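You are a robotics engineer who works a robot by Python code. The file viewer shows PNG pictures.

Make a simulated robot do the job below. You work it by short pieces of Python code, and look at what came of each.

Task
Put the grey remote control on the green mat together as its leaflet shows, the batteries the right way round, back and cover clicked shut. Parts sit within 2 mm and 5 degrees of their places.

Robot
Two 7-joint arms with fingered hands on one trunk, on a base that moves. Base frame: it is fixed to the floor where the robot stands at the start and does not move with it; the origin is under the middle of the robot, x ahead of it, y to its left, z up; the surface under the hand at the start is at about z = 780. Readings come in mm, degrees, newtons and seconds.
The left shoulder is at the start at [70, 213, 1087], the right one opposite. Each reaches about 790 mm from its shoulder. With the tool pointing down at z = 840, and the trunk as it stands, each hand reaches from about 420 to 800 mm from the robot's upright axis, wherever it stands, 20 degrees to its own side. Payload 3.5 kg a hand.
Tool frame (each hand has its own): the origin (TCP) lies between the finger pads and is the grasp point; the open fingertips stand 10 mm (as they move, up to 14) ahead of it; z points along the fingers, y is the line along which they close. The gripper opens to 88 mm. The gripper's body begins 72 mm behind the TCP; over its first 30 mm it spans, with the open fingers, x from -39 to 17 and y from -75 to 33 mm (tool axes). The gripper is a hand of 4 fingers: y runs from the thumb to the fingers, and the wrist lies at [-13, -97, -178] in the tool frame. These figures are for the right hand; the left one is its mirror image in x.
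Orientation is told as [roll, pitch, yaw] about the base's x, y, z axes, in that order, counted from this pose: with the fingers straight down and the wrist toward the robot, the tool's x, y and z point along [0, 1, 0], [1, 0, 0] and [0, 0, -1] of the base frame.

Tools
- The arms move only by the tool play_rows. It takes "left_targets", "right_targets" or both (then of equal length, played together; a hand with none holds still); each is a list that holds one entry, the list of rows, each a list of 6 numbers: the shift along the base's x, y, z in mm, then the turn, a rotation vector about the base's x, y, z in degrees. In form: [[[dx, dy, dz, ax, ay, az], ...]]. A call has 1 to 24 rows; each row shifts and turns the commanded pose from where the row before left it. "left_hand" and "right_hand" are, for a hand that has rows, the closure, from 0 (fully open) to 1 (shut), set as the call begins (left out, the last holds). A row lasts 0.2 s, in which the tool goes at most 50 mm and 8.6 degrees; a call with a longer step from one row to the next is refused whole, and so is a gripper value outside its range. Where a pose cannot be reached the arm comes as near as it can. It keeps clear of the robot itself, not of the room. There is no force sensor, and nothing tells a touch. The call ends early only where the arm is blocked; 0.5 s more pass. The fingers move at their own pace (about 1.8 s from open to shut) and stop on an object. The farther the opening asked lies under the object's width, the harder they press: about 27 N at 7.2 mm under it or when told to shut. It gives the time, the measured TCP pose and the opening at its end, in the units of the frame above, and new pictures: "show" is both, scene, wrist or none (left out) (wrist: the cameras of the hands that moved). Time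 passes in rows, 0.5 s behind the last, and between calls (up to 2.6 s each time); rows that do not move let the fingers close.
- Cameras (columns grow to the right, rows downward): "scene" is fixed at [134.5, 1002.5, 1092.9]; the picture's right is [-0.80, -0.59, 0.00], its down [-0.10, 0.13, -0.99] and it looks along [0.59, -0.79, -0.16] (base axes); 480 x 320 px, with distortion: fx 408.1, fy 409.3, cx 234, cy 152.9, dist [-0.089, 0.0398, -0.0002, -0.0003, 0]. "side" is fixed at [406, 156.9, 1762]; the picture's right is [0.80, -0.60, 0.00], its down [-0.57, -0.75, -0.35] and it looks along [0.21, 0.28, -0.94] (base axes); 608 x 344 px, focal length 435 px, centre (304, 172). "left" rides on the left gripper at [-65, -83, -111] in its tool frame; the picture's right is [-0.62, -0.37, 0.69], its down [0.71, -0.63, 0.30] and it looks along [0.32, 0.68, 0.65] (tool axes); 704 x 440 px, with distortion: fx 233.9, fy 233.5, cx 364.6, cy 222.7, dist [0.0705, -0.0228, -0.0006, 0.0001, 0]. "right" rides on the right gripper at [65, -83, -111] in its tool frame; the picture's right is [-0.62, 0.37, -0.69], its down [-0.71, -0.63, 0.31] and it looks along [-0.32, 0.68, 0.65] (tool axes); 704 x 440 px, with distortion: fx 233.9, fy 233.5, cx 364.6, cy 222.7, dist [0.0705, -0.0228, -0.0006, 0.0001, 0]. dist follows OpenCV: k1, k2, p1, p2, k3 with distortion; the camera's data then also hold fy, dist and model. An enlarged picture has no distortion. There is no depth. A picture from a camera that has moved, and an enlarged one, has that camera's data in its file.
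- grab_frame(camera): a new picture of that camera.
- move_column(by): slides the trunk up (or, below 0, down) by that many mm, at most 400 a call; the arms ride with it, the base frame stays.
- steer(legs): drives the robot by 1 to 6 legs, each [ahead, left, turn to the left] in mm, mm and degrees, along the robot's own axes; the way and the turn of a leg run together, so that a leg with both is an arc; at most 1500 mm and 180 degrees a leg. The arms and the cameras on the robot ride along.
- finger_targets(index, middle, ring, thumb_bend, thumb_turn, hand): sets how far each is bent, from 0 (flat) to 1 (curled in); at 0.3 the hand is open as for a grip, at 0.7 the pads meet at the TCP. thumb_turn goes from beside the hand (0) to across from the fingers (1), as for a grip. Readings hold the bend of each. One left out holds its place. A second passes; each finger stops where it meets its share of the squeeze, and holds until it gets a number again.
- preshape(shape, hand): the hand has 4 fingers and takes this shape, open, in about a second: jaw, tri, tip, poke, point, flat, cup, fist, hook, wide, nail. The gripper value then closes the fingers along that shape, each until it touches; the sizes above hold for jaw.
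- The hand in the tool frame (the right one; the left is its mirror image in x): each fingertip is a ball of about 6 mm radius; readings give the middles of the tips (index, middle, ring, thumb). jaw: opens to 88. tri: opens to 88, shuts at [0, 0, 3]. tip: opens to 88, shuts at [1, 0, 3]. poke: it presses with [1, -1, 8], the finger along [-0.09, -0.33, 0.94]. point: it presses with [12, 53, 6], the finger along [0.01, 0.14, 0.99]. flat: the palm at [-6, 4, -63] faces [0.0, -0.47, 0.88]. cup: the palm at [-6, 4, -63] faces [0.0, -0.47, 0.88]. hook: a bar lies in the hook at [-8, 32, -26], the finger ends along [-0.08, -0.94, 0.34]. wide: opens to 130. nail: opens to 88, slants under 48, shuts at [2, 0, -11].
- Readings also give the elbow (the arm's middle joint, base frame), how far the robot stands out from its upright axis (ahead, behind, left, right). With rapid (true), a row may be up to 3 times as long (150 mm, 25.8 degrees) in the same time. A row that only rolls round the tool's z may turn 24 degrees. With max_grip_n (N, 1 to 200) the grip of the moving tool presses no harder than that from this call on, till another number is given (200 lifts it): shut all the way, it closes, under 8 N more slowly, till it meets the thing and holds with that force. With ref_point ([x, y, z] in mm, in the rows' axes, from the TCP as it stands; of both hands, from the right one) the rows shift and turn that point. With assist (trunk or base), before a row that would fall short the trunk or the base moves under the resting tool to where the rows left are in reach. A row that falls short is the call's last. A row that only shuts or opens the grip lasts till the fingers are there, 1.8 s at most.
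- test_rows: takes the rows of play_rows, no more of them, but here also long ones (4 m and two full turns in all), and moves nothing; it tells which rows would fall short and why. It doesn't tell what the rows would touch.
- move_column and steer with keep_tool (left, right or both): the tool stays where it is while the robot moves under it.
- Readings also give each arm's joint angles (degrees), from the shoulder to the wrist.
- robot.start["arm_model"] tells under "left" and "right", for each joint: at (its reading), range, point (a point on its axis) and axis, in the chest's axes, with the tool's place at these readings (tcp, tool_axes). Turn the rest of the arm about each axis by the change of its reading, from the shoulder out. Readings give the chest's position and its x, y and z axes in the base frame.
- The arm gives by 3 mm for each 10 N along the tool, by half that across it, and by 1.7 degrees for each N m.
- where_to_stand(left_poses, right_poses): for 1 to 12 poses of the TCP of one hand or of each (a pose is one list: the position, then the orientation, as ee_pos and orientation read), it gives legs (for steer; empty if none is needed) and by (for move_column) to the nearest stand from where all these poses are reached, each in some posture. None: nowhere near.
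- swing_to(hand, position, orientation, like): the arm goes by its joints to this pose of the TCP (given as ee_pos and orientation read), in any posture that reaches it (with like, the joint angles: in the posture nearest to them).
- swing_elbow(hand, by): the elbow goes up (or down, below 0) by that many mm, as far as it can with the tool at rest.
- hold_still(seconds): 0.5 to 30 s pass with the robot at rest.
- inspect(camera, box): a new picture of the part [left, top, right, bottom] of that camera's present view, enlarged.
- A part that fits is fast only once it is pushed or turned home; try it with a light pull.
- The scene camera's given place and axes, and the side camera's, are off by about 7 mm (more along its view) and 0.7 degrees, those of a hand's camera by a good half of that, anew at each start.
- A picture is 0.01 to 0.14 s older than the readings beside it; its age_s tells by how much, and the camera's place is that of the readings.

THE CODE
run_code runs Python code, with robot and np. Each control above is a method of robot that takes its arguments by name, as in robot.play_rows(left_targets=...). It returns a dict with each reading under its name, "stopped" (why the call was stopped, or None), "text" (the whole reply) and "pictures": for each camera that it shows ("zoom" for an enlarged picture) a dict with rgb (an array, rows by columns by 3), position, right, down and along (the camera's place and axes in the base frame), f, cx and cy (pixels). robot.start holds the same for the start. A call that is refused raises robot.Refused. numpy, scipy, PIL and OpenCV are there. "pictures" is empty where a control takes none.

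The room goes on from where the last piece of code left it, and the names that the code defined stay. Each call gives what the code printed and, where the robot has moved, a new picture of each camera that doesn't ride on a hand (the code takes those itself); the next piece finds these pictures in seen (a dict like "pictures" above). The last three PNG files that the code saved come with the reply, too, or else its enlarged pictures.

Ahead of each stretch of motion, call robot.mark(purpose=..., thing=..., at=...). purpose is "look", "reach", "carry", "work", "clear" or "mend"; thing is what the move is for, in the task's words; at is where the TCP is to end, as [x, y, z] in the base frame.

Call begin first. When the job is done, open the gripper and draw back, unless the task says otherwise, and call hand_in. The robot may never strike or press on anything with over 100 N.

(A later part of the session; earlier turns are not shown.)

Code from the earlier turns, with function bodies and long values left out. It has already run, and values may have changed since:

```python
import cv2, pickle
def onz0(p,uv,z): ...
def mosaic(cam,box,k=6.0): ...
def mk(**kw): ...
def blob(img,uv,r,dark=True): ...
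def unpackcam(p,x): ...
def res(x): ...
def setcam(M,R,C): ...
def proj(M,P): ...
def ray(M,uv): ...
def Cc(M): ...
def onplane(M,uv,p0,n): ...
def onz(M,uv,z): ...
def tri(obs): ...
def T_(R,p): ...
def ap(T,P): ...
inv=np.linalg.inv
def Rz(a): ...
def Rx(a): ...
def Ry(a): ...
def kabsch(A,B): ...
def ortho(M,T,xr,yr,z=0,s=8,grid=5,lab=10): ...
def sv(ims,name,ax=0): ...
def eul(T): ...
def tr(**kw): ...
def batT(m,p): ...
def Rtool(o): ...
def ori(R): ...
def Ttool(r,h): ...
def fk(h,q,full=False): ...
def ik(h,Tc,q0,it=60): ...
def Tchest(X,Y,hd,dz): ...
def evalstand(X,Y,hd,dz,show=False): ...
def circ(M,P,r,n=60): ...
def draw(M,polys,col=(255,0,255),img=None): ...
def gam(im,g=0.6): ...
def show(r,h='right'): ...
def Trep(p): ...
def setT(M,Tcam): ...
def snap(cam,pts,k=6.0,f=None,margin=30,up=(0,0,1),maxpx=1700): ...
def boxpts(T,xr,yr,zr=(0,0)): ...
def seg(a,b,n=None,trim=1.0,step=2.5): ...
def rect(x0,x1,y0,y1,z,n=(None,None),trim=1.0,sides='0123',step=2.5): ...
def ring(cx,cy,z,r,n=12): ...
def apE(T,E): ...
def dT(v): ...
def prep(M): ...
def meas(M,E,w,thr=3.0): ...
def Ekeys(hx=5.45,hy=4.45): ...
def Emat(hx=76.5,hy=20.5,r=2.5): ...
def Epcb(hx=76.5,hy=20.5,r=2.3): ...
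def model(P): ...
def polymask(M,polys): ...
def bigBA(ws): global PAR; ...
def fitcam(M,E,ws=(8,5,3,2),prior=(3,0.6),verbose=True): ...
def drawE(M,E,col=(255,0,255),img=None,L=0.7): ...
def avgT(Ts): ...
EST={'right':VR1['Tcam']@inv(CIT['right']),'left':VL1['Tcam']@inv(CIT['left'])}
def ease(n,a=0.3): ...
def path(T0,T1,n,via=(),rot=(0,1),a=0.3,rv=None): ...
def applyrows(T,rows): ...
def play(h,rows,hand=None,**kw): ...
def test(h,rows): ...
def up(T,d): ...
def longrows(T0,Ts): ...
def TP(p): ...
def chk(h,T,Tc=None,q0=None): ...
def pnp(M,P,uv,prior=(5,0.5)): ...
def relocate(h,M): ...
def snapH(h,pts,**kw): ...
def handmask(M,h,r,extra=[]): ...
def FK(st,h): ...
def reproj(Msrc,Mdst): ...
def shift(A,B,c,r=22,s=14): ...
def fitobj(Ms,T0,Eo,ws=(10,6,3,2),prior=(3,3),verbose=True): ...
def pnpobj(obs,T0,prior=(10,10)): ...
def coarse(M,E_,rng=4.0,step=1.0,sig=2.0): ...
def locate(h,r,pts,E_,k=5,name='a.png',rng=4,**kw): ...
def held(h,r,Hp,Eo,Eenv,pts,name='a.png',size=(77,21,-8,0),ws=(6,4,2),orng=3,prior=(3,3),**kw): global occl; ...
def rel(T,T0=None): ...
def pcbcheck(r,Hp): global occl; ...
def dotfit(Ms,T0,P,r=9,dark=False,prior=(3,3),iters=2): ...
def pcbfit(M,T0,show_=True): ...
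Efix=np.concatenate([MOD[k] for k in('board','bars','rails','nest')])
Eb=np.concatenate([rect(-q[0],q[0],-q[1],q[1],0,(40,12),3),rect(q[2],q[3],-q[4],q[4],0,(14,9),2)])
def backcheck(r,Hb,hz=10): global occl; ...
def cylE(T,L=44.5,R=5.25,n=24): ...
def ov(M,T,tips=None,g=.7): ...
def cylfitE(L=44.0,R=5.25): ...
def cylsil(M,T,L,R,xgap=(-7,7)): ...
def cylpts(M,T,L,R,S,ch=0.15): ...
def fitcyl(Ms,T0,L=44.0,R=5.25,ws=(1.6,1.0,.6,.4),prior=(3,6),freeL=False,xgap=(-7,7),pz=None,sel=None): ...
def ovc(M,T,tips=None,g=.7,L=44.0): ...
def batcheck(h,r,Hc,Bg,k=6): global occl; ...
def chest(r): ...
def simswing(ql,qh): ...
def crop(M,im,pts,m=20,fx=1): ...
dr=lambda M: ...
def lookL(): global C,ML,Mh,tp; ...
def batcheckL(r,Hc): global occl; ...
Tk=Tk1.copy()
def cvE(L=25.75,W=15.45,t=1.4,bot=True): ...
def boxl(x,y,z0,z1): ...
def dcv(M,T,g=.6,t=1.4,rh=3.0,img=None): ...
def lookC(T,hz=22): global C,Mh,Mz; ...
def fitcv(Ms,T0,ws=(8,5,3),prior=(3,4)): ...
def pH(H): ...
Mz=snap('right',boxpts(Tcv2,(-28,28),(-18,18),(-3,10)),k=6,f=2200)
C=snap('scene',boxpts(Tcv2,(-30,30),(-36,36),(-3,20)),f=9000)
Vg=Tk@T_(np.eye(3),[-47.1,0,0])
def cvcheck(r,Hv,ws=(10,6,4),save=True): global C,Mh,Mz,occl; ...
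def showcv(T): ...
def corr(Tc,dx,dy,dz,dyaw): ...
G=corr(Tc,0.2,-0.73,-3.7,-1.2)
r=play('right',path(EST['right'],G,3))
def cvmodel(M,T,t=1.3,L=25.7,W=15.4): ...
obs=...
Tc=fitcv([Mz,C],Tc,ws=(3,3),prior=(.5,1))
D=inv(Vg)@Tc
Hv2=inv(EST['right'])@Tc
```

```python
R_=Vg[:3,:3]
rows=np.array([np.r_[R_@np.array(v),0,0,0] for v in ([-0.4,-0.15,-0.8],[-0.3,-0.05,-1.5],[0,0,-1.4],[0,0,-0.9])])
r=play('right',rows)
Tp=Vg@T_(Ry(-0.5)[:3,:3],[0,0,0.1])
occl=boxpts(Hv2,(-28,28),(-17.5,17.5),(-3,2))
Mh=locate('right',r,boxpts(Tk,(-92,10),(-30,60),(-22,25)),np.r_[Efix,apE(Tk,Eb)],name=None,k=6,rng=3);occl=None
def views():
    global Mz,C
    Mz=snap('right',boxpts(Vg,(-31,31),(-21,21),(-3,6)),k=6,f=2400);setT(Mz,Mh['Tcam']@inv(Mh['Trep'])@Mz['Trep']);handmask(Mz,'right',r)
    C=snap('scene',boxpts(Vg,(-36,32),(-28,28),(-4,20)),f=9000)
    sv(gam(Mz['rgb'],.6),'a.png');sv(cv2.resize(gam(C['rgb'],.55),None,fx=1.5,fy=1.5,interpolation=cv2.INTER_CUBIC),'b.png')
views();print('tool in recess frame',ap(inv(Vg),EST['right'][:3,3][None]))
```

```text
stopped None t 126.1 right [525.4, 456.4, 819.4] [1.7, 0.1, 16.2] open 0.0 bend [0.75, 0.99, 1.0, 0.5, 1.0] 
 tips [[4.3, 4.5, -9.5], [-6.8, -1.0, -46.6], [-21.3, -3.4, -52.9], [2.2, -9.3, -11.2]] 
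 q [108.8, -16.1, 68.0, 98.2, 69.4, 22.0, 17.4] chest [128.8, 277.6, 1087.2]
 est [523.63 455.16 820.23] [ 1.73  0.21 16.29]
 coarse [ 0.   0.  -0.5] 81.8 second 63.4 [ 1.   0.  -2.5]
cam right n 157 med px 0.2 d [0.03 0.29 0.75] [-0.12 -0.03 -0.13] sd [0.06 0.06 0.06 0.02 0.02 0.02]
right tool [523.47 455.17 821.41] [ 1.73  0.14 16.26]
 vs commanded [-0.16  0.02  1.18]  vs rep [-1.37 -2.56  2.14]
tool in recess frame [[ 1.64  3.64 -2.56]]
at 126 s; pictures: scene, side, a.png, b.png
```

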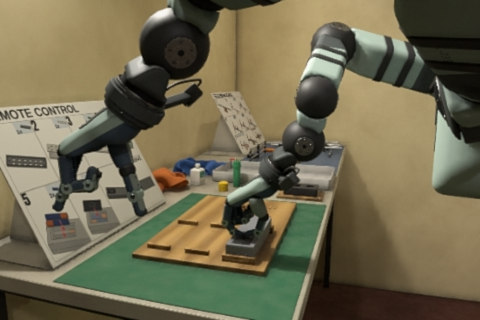

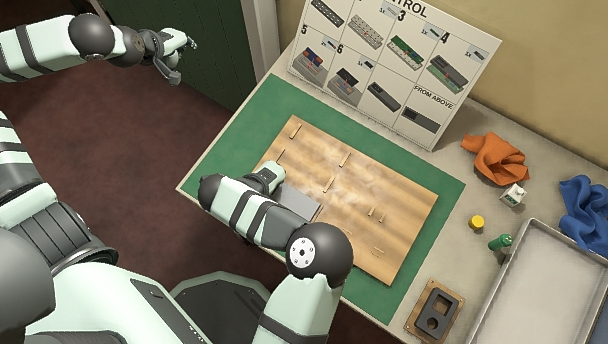

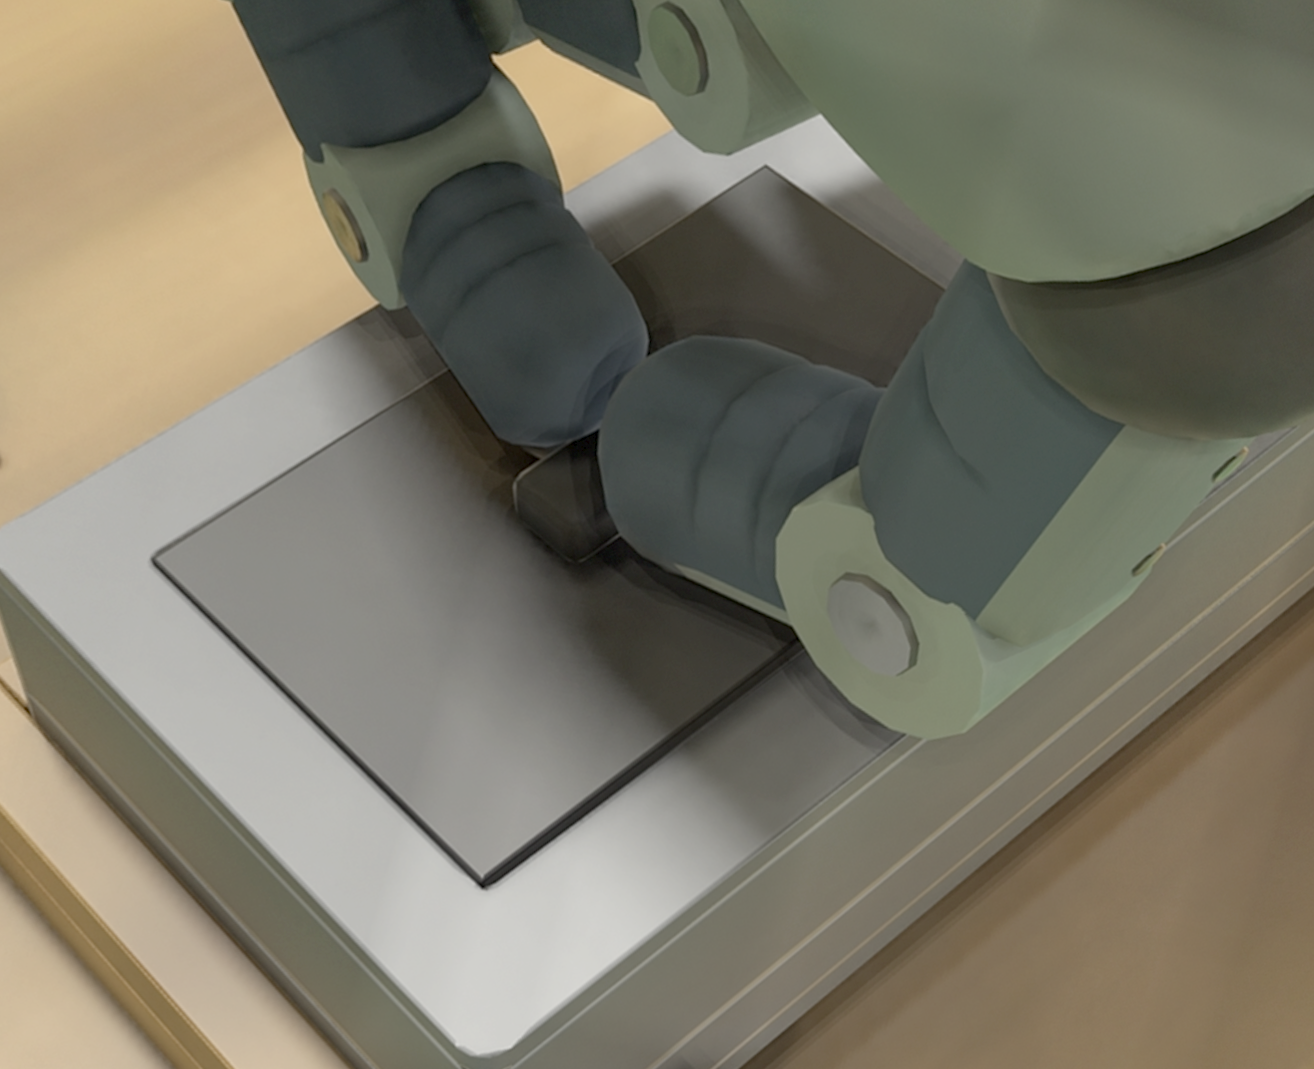

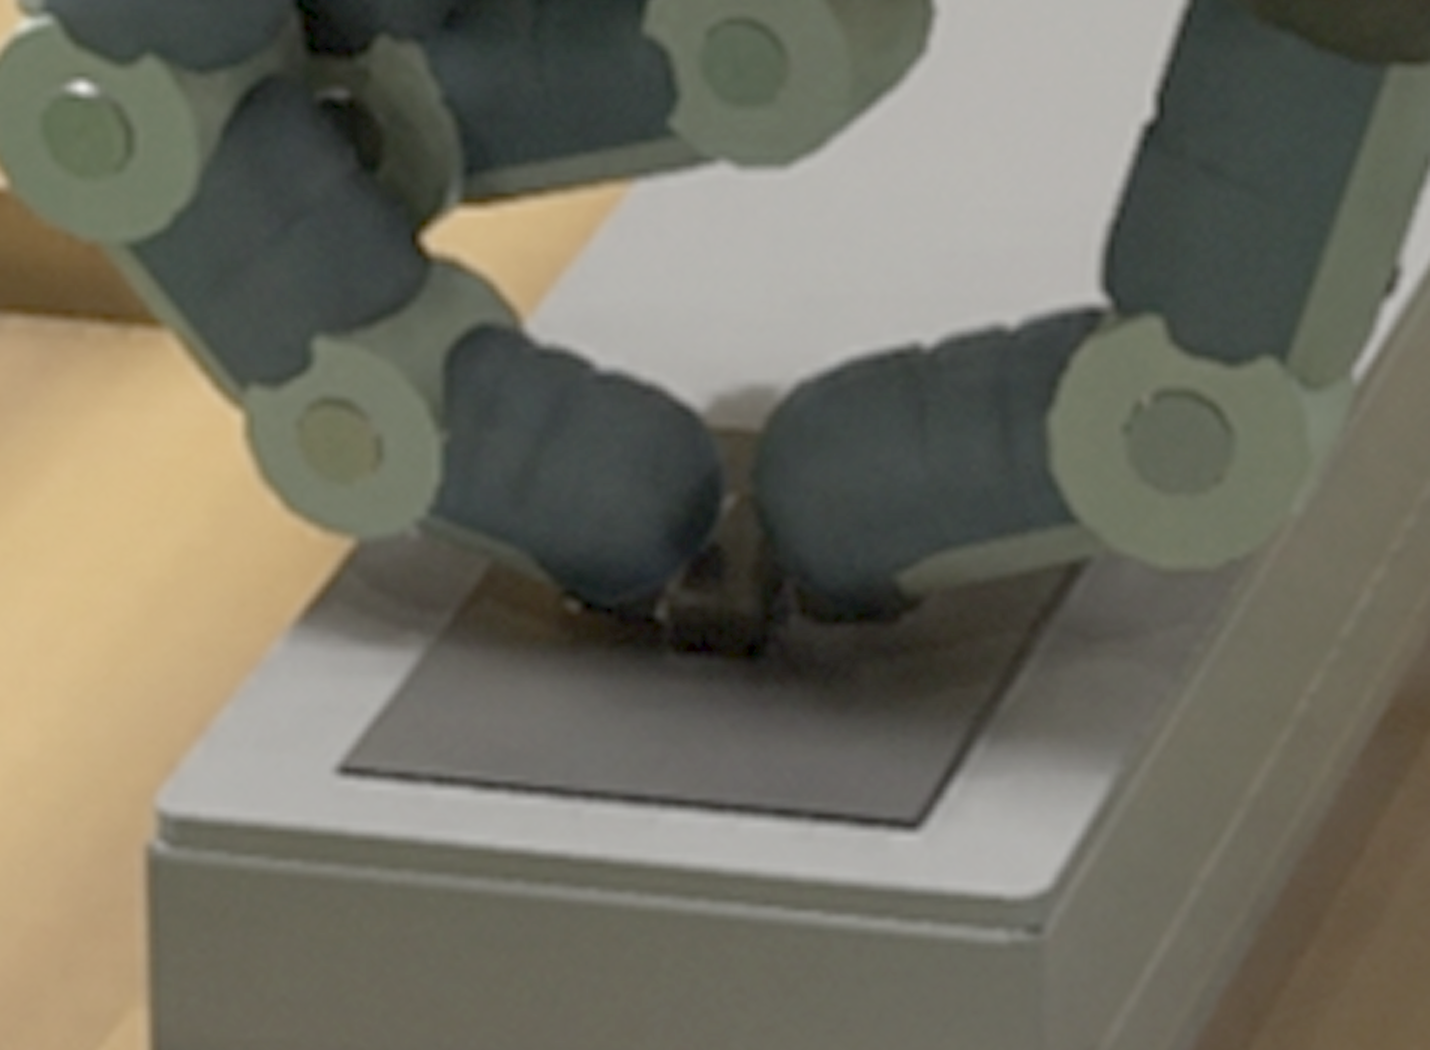

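```python
obs=[(Mz,[-25.7,15.4,0],(155,559)),(Mz,[-25.7,-15.4,0],(483,880)),(Mz,[25.7,15.4,0],(766,166)),(C,[-25.7,15.4,0],(339/1.5,767/1.5)),(C,[-25.7,-15.4,0],(915/1.5,820/1.5))]
Tc=pnpobj([(m,np.array([p]),np.array([u],float)) for m,p,u in obs],Tp,prior=(5,10))
D=inv(Vg)@Tc;print(D[:3,3],eul(D))
Tc=fitcv([Mz,C],Tc,ws=(4,3,3),prior=(.5,1));D=inv(Vg)@Tc;print(D[:3,3],eul(D));Hv3=inv(EST['right'])@Tc;pH(Hv3)
print(ap(D,np.array([[-25.7,15.4,-1.3],[-25.7,-15.4,-1.3],[25.7,15.4,-1.3],[25.7,-15.4,-1.3],[0,0,3.5]])).round(2))
showcv(Tc)
Ml=snap('left',boxpts(Vg,(-40,40),(-30,30),(-5,20)),k=6);sv(cv2.resize(gam(Ml['rgb'],.6),None,fx=2,fy=2),'c.png')
```

```text
pnpobj [ 0.04 -0.01  0.9  -0.4  -0.36  0.3 ] 2.248863253991658
[ 0.03 -0.01  1.  ] [-0.4  -0.86  0.3 ]
cv n [48, 38] med 0.35 d [ 0.01  0.05  0.03 -0.04  0.09 -0.27] sd [0.02 0.03 0.06 0.07 0.13 0.07]
[0.04 0.03 1.03] [-0.44 -0.77  0.04]
in hand [ 1.42 -3.74 -3.53] [-0.35 -2.53  4.56]
[[-25.65  15.41  -0.74]
 [-25.63 -15.39  -0.5 ]
 [ 25.75  15.44  -0.04]
 [ 25.77 -15.36   0.19]
 [ -0.01   0.06   4.53]]
at 126 s; pictures: a.png, b.png, c.png
```

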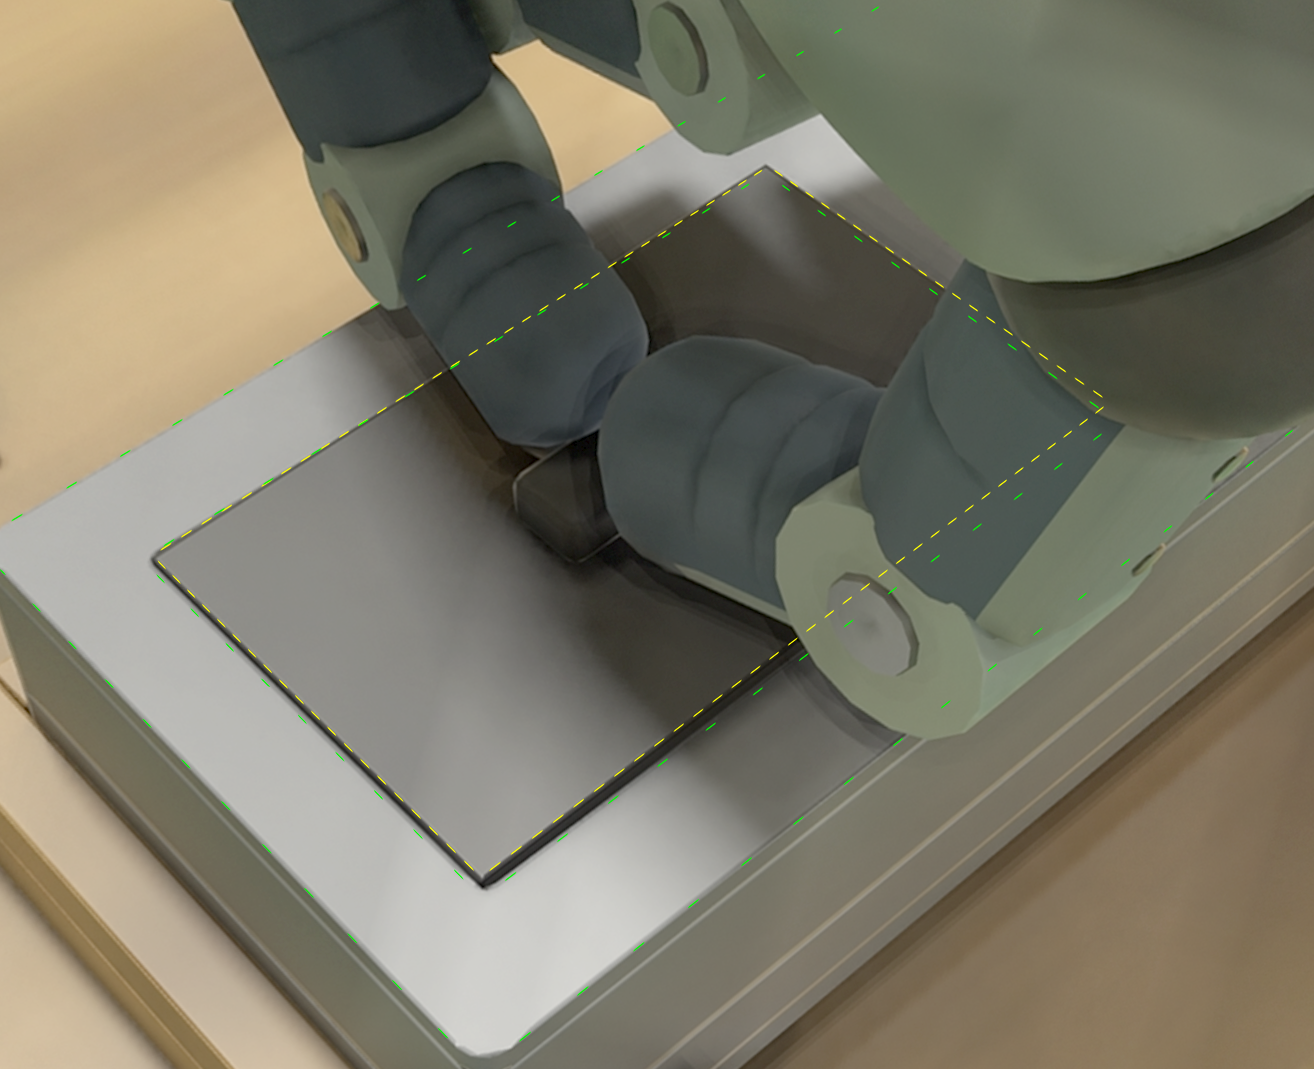

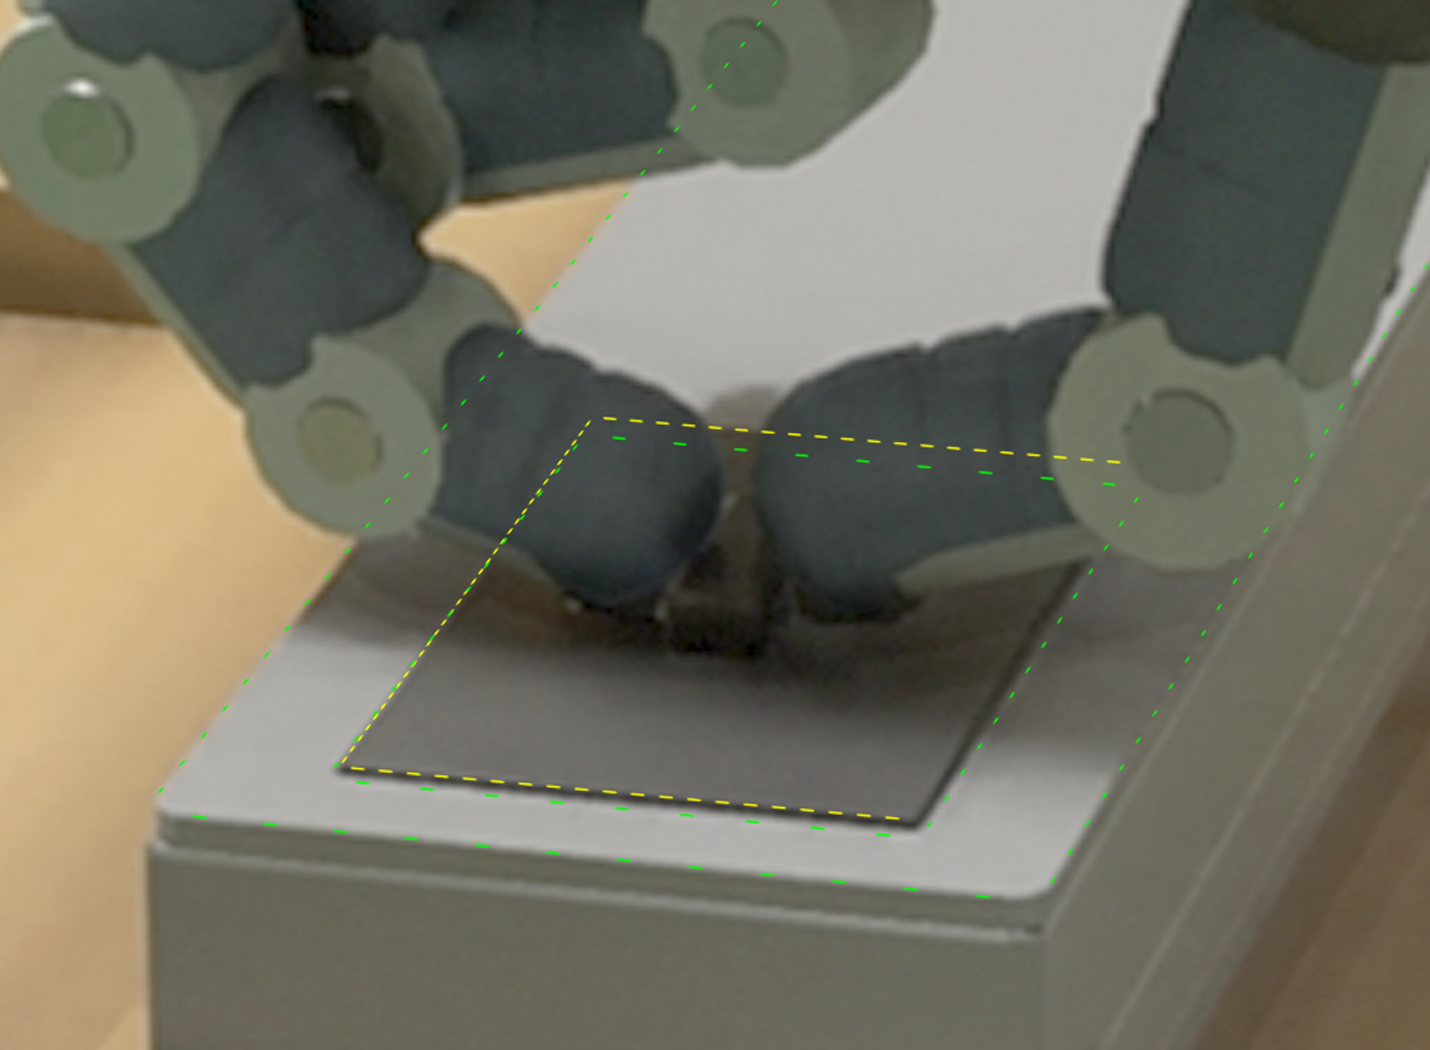

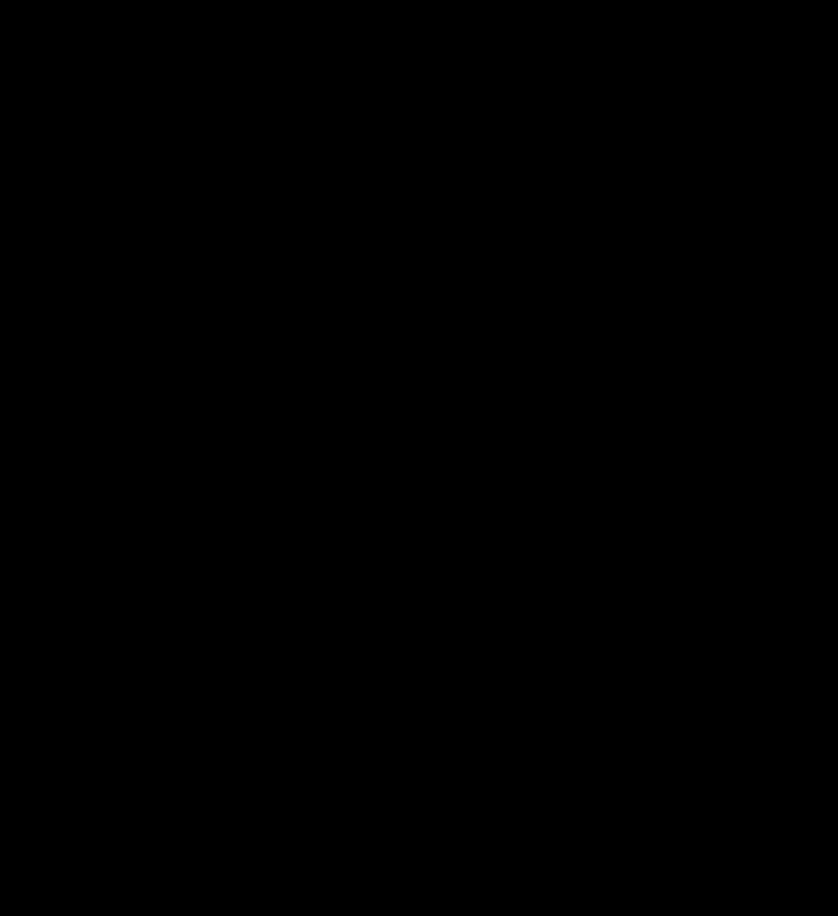

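```python
robot.mark(purpose='work',thing='battery cover',at=(np.array(r['right_ee_pos'])-[0,0,2]).round(1).tolist())
zc0=820.23;cmd=0
def presscheck(Tp):
    global occl,Mh
    Hq=inv(EST['right'])@Tp
    occl=boxpts(Hq,(-28,28),(-17.5,17.5),(-3,2))
    Mh=locate('right',r,boxpts(Tk,(-92,10),(-30,60),(-22,25)),np.r_[Efix,apE(Tk,Eb)],name=None,k=6,rng=4);occl=None
    views();print('tool in recess frame',ap(inv(Vg),EST['right'][:3,3][None]),'cmd z',zc0+cmd,'lag',EST['right'][2,3]-zc0-cmd)
r=play('right',[np.r_[R_@np.array(v),0,0,0] for v in ([-0.1,0,-1],[-0.1,0,-1.2],[0,0,-1])]);cmd-=3.2
presscheck(Vg)
```

```text
stopped None t 126.9 right [525.8, 455.0, 818.8] [1.8, 0.0, 16.2] open 0.0 bend [0.76, 0.99, 1.0, 0.5, 1.0] 
 tips [[4.3, 4.5, -9.5], [-6.8, -1.0, -46.6], [-21.3, -3.4, -52.9], [2.2, -9.3, -11.2]] 
 q [108.6, -16.0, 67.8, 98.2, 69.2, 22.1, 17.3] chest [127.6, 276.7, 1088.0]
 est [523.41 455.36 818.21] [ 1.73  0.14 16.26]
 coarse [-0.5  0.5 -2. ] 85.6 second 71.4 [-2.   0.5 -0.5]
cam right n 159 med px 0.2 d [0.11 0.02 0.32] [-0.08 -0.07 -0.1 ] sd [0.06 0.06 0.05 0.02 0.02 0.02]
right tool [523.83 454.76 820.41] [ 1.85  0.11 16.27]
 vs commanded [ 0.42 -0.6   2.2 ]  vs rep [-0.92 -1.65  1.63]
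tool in recess frame [[ 2.16  3.83 -3.56]] cmd z 817.03 lag 3.3750677227960297
at 127 s; pictures: scene, side, a.png, b.png
```

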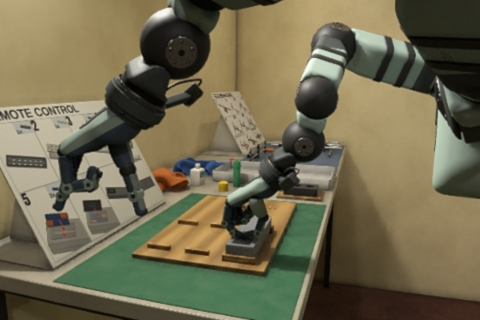

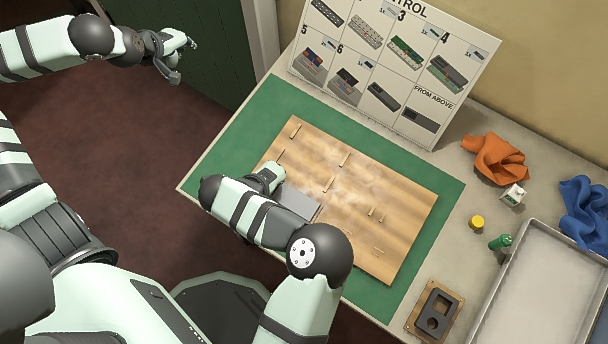

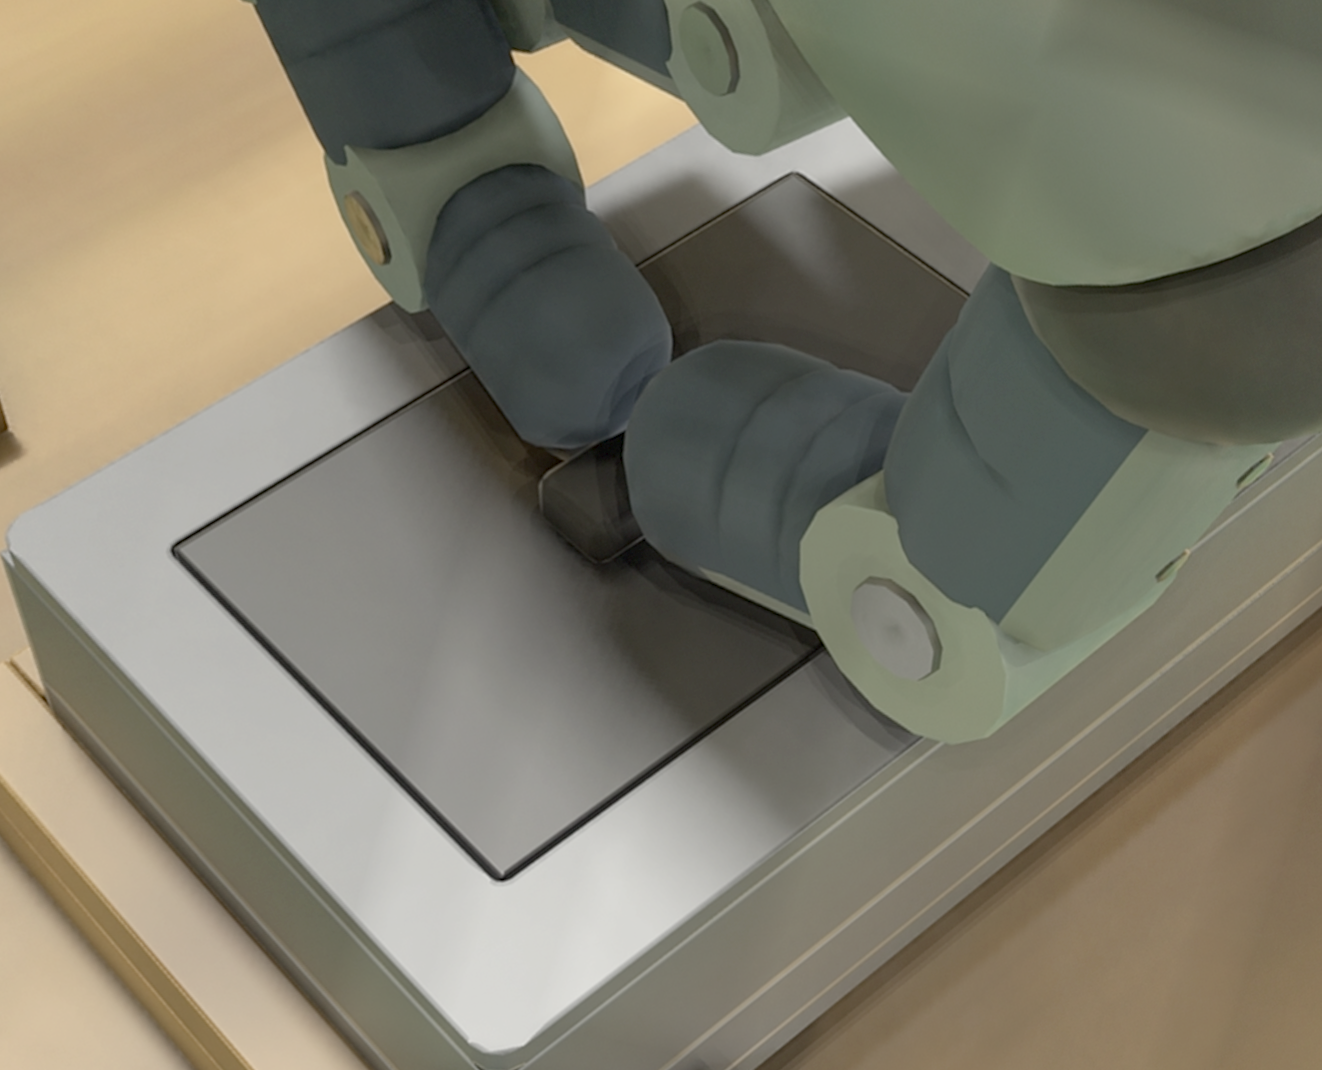

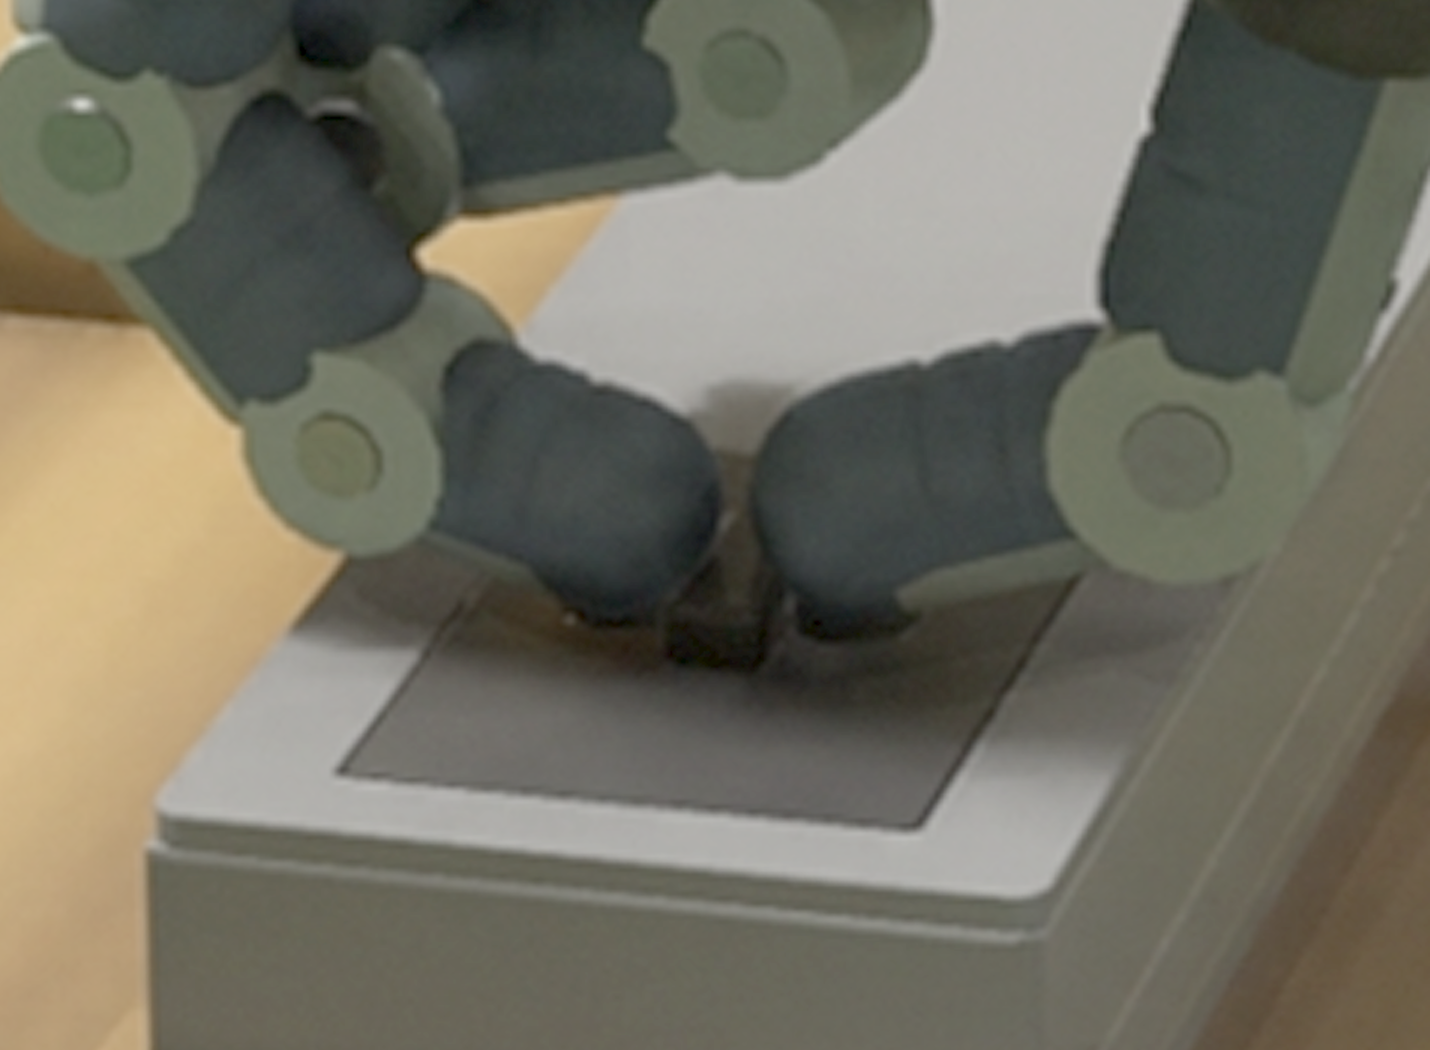

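```python
r=play('right',[[0,0,v,0,0,0] for v in (-1.4,-1.2,0)]);cmd-=2.6
presscheck(Vg)
A0=gam(Mz['rgb'],.6);C0=C
r=play('right',[[0,0,v,0,0,0] for v in (3,3,1.5,1.0)]);cmd+=8.5
EST['right'][2,3]=zc0+cmd
occl=boxpts(inv(EST['right'])@Vg,(-28,28),(-17.5,17.5),(-3,4))
Mh=locate('right',r,boxpts(Tk,(-110,30),(-40,90),(-30,25)),Efix,name=None,k=6,rng=4);occl=None
views();print('tool in recess frame',ap(inv(Vg),EST['right'][:3,3][None]),'cmd z',zc0+cmd,'lag',EST['right'][2,3]-zc0-cmd)
Cw=snap('scene',boxpts(Tk,(-95,92),(-35,35),(-30,15)),f=6500)
sv(drawE(Cw,apE(Tk,Eb),(0,255,0),img=gam(Cw['rgb'],.6)),'c.png')
```

```text
stopped None t 127.6 right [526.0, 455.1, 818.3] [1.8, 0.0, 16.3] open 1.1 bend [0.76, 0.99, 1.0, 0.5, 1.0] 
 tips [[4.3, 4.5, -9.5], [-6.8, -1.0, -46.6], [-21.3, -3.4, -52.9], [1.8, -10.4, -12.2]] 
 q [108.5, -16.1, 67.6, 98.0, 69.0, 22.3, 17.2] chest [126.8, 276.8, 1087.0]
 est [523.83 454.76 817.81] [ 1.85  0.11 16.27]
 coarse [-0.5  0.  -1.5] 76.1 second 68.6 [-2.  -0.5  0. ]
cam right n 160 med px 0.2 d [-0.12  0.14  0.46] [-0.03 -0.06 -0.15] sd [0.06 0.06 0.05 0.02 0.02 0.02]
right tool [524.11 454.86 819.7 ] [ 1.94 -0.02 16.25]
 vs commanded [0.28 0.1  1.89]  vs rep [-1.02 -1.67  1.53]
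tool in recess frame [[ 2.16  4.13 -4.27]] cmd z 814.4300000000001 lag 5.265773981575126
stopped None t 128.7 right [525.2, 457.2, 820.3] [1.8, 0.2, 16.4] open 0.1 bend [0.76, 0.99, 1.0, 0.5, 1.0] 
 tips [[4.3, 4.5, -9.5], [-6.8, -1.0, -46.6], [-21.3, -3.4, -52.9], [1.9, -9.7, -12.0]] 
 q [109.2, -16.0, 68.3, 98.4, 69.5, 21.5, 17.5] chest [128.2, 278.8, 1087.2]
 est [524.11 454.86 828.2 ] [ 1.94 -0.02 16.25]
 coarse [0.5 0.  0.5] 81.9 second 66.3 [-1.5 -0.5  1.5]
cam right n 163 med px 0.19 d [-0.28  0.69 -0.25] [-0.08  0.19 -0.1 ] sd [0.13 0.07 0.05 0.02 0.03 0.01]
right tool [523.51 455.09 822.48] [ 1.73  0.19 16.3 ]
 vs commanded [-0.6   0.23 -0.45]  vs rep [-0.17 -1.39  0.79]
tool in recess frame [[ 1.73  3.66 -1.48]] cmd z 822.9300000000001 lag -0.44532641346104285
at 129 s; pictures: scene, side, a.png, b.png, c.png
```

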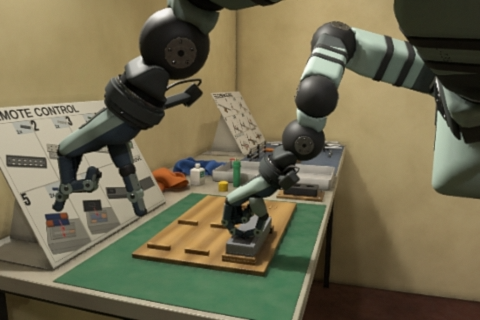

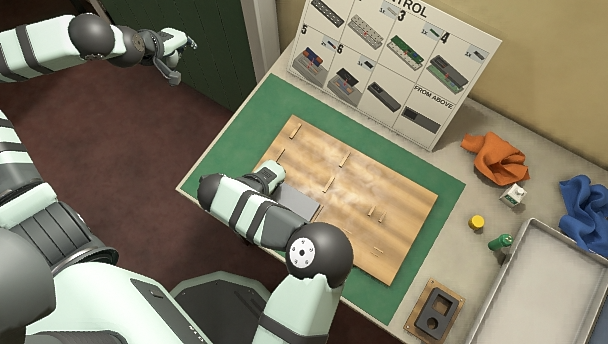

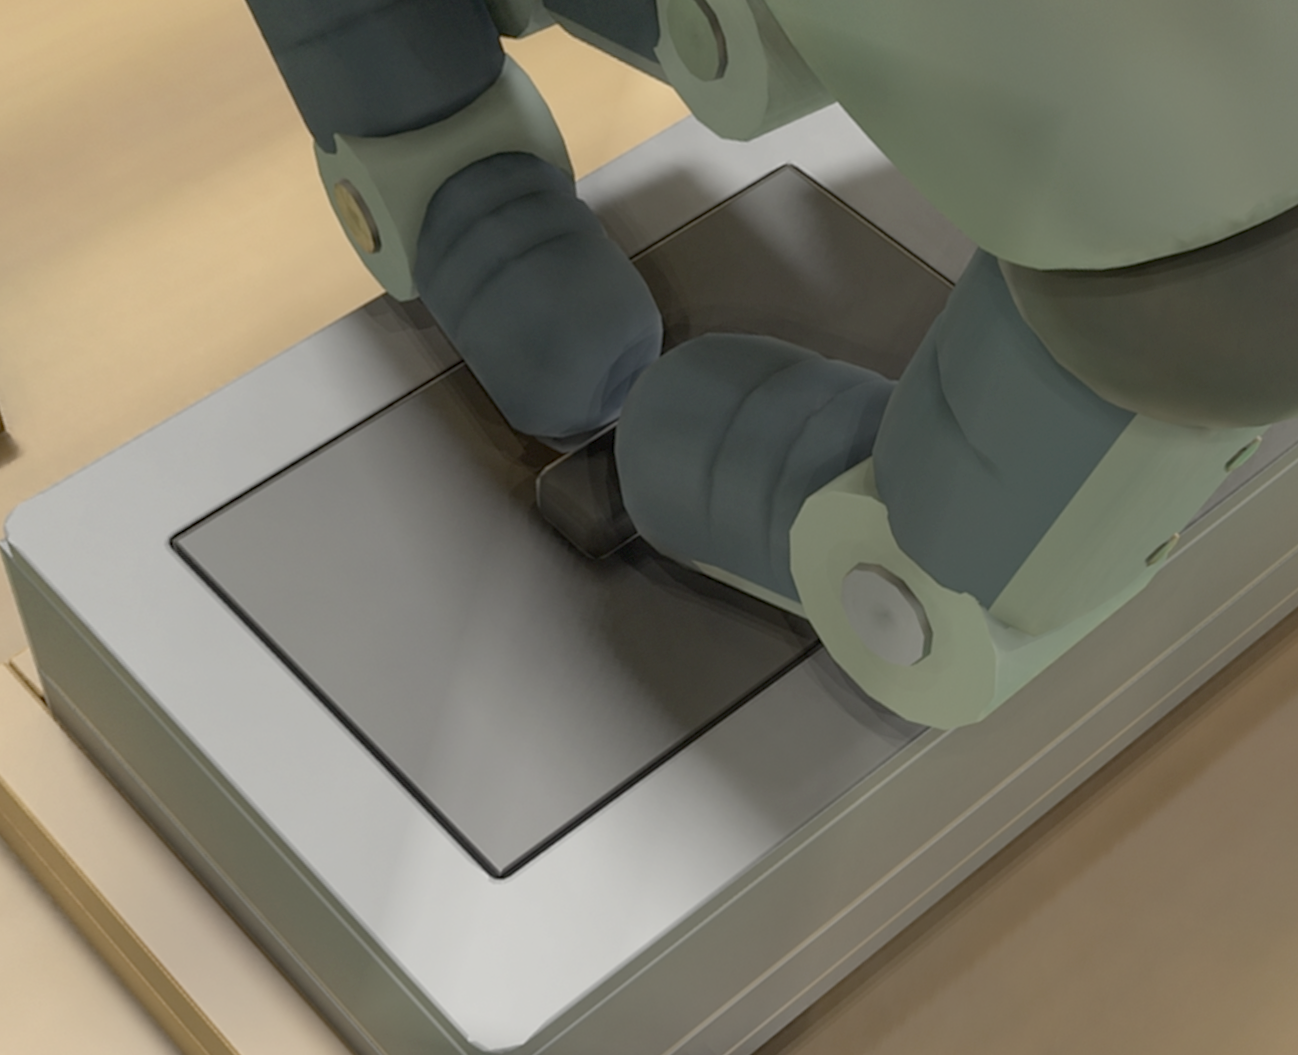

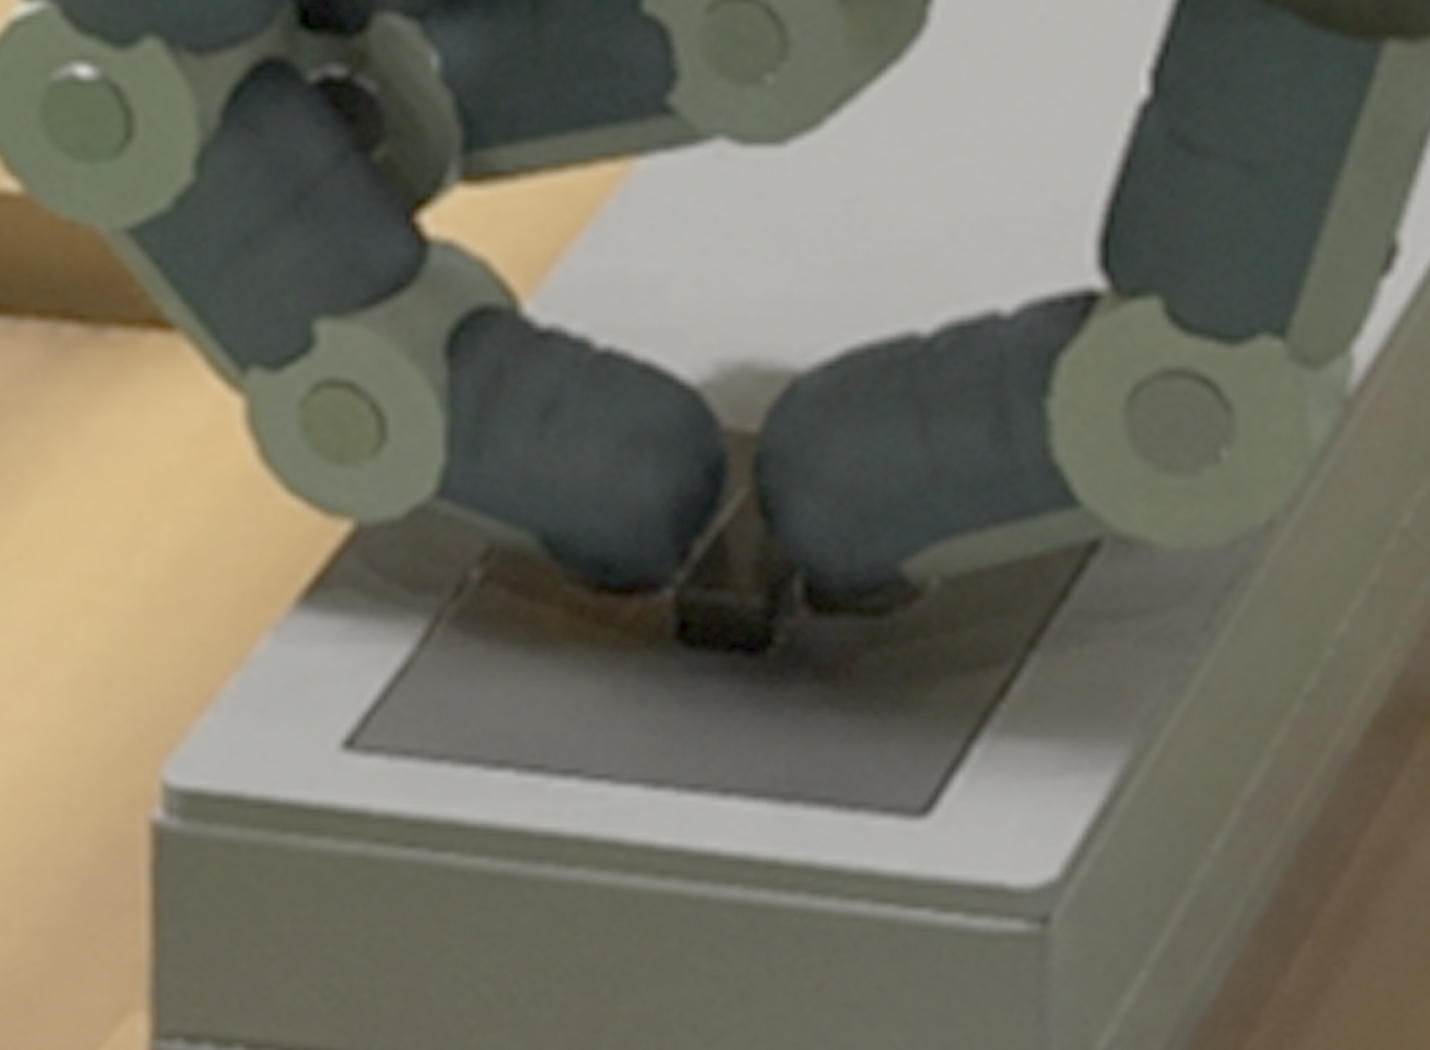

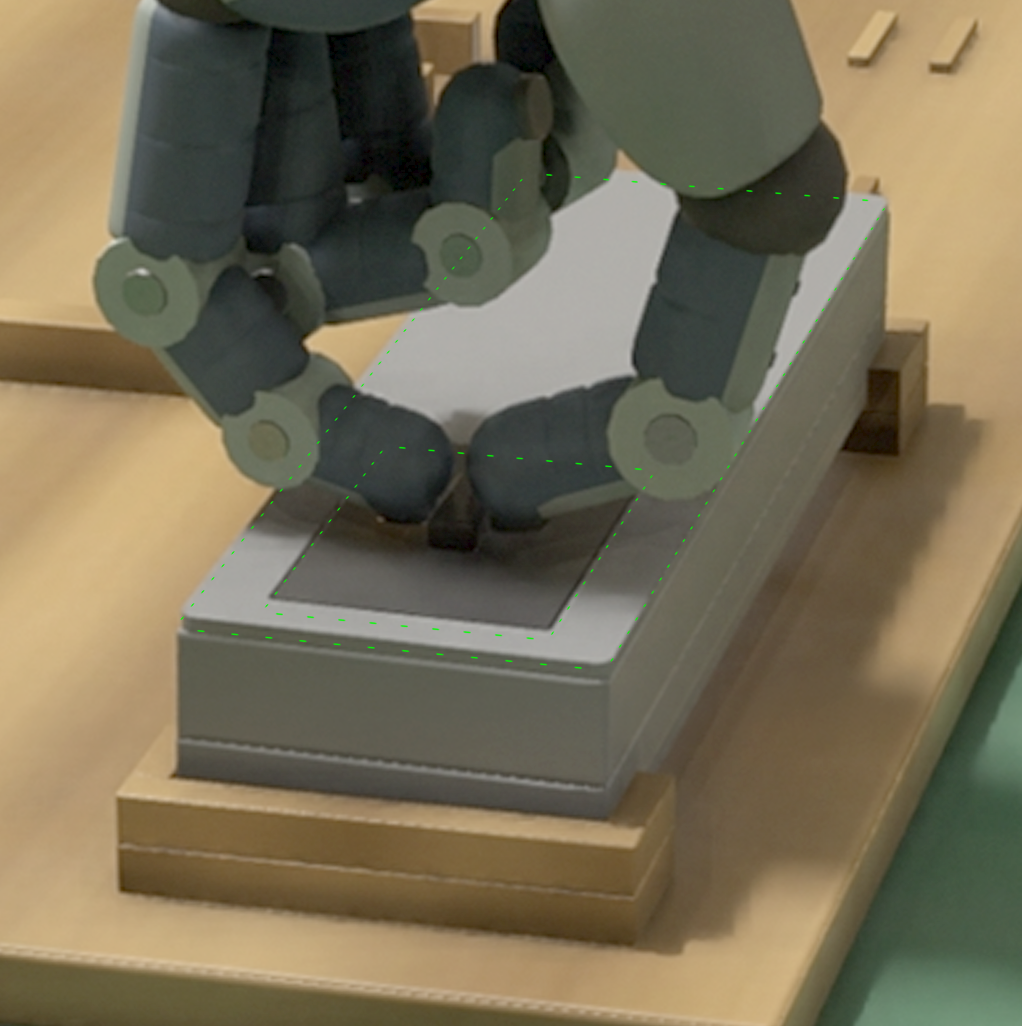

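```python
T0=up(EST['right'],-2.2);T1=up(T0,8);Gr=TP([530,215,970,0,0,10])
rows=np.r_[np.array([[0]*6,[0,0,8,0,0,0.]]),path(T1,Gr,11,via=[T1[:3,3]+[0,-5,90],Gr[:3,3]+[0,80,-8]],rot=(.2,1),a=.22)]
t=robot.test_rows(right_targets=[np.r_[[[0,0,-2.2,0,0,0]],rows].round(3).tolist()])['text'];print(t)
if t.startswith('every row'):
    r=play('right',[[0,0,-1.2,0,0,0],[0,0,-1.0,0,0,0]])
    robot.mark(purpose='clear',thing='battery cover',at=Gr[:3,3].round(1).tolist())
    r=play('right',rows,hand=0.0)
    C=snap('scene',boxpts(Tk,(-95,92),(-35,35),(-32,10)),f=8000);S=snap('side',boxpts(Tk,(-95,95),(-35,35),(-25,5)),f=5000)
    Tk2=fitobj([C,S],Tk,Eb,(6,4,2),prior=(.5,.5));rel(Tk2)
    Vg2=Tk2@T_(np.eye(3),[-47.1,0,0])
    Tc=fitcv([C,S],Vg2,ws=(4,3),prior=(1,1));D=inv(Vg2)@Tc;print('cover rel recess',D[:3,3],eul(D))
    sv(gam(C['rgb'],.7),'a.png');sv(gam(S['rgb'],.7),'b.png');sv(gam(ortho(S,Tk2,(-85,-10),(-28,28),z=0,s=14),.7),'c.png')
```

```text
every row is in reach
right fingertips at the last pose, as now bent (base frame): [[534.0, 221.0, 980.0], [530.0, 209.0, 1017.0], [531.0, 195.0, 1022.0], [521.0, 217.0, 980.0]]
stopped None t 129.6 right [524.4, 456.5, 819.7] [1.7, 0.1, 16.3] open 0.1 bend [0.76, 0.99, 1.0, 0.5, 1.0] 
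 tips [[4.3, 4.5, -9.5], [-6.8, -1.0, -46.6], [-21.3, -3.4, -52.9], [1.9, -9.7, -12.0]] 
 q [109.0, -16.2, 68.0, 98.2, 69.3, 21.8, 17.4] chest [128.0, 278.7, 1087.3]
 est [523.51 455.09 820.28] [ 1.73  0.19 16.3 ]
stopped None t 137.6 right [531.1, 216.5, 969.9] [0.2, -0.4, 10.3] open 83.0 bend [0.31, 0.93, 0.95, 0.34, 0.98] 
 tips [[0.2, 48.9, 2.2], [-7.3, -2.9, -40.1], [-20.3, -6.6, -46.0], [0.4, -50.1, 1.3]] 
 q [142.2, 30.5, 67.9, 142.1, 69.6, 3.8, 16.8] chest [128.5, 277.4, 1086.3]
 est [530. 215. 970.] [ 0.  0. 10.]
obj n 303 med 0.28 d [-0.77 -0.11  0.06 -0.12  0.03 -0.01] sd [0.02 0.01 0.02 0.05 0.02 0.01]
rel [-1.27 -0.75 21.05] [-0.03  0.01  0.02]
cv n [74, 108] med 0.45 d [-0.19  0.4   0.2   0.02 -0.02 -0.04] sd [0.03 0.02 0.02 0.1  0.03 0.06]
cover rel recess [-0.19  0.4   0.2 ] [ 0.02 -0.02 -0.04]
at 138 s; pictures: scene, side, a.png, b.png, c.png
```

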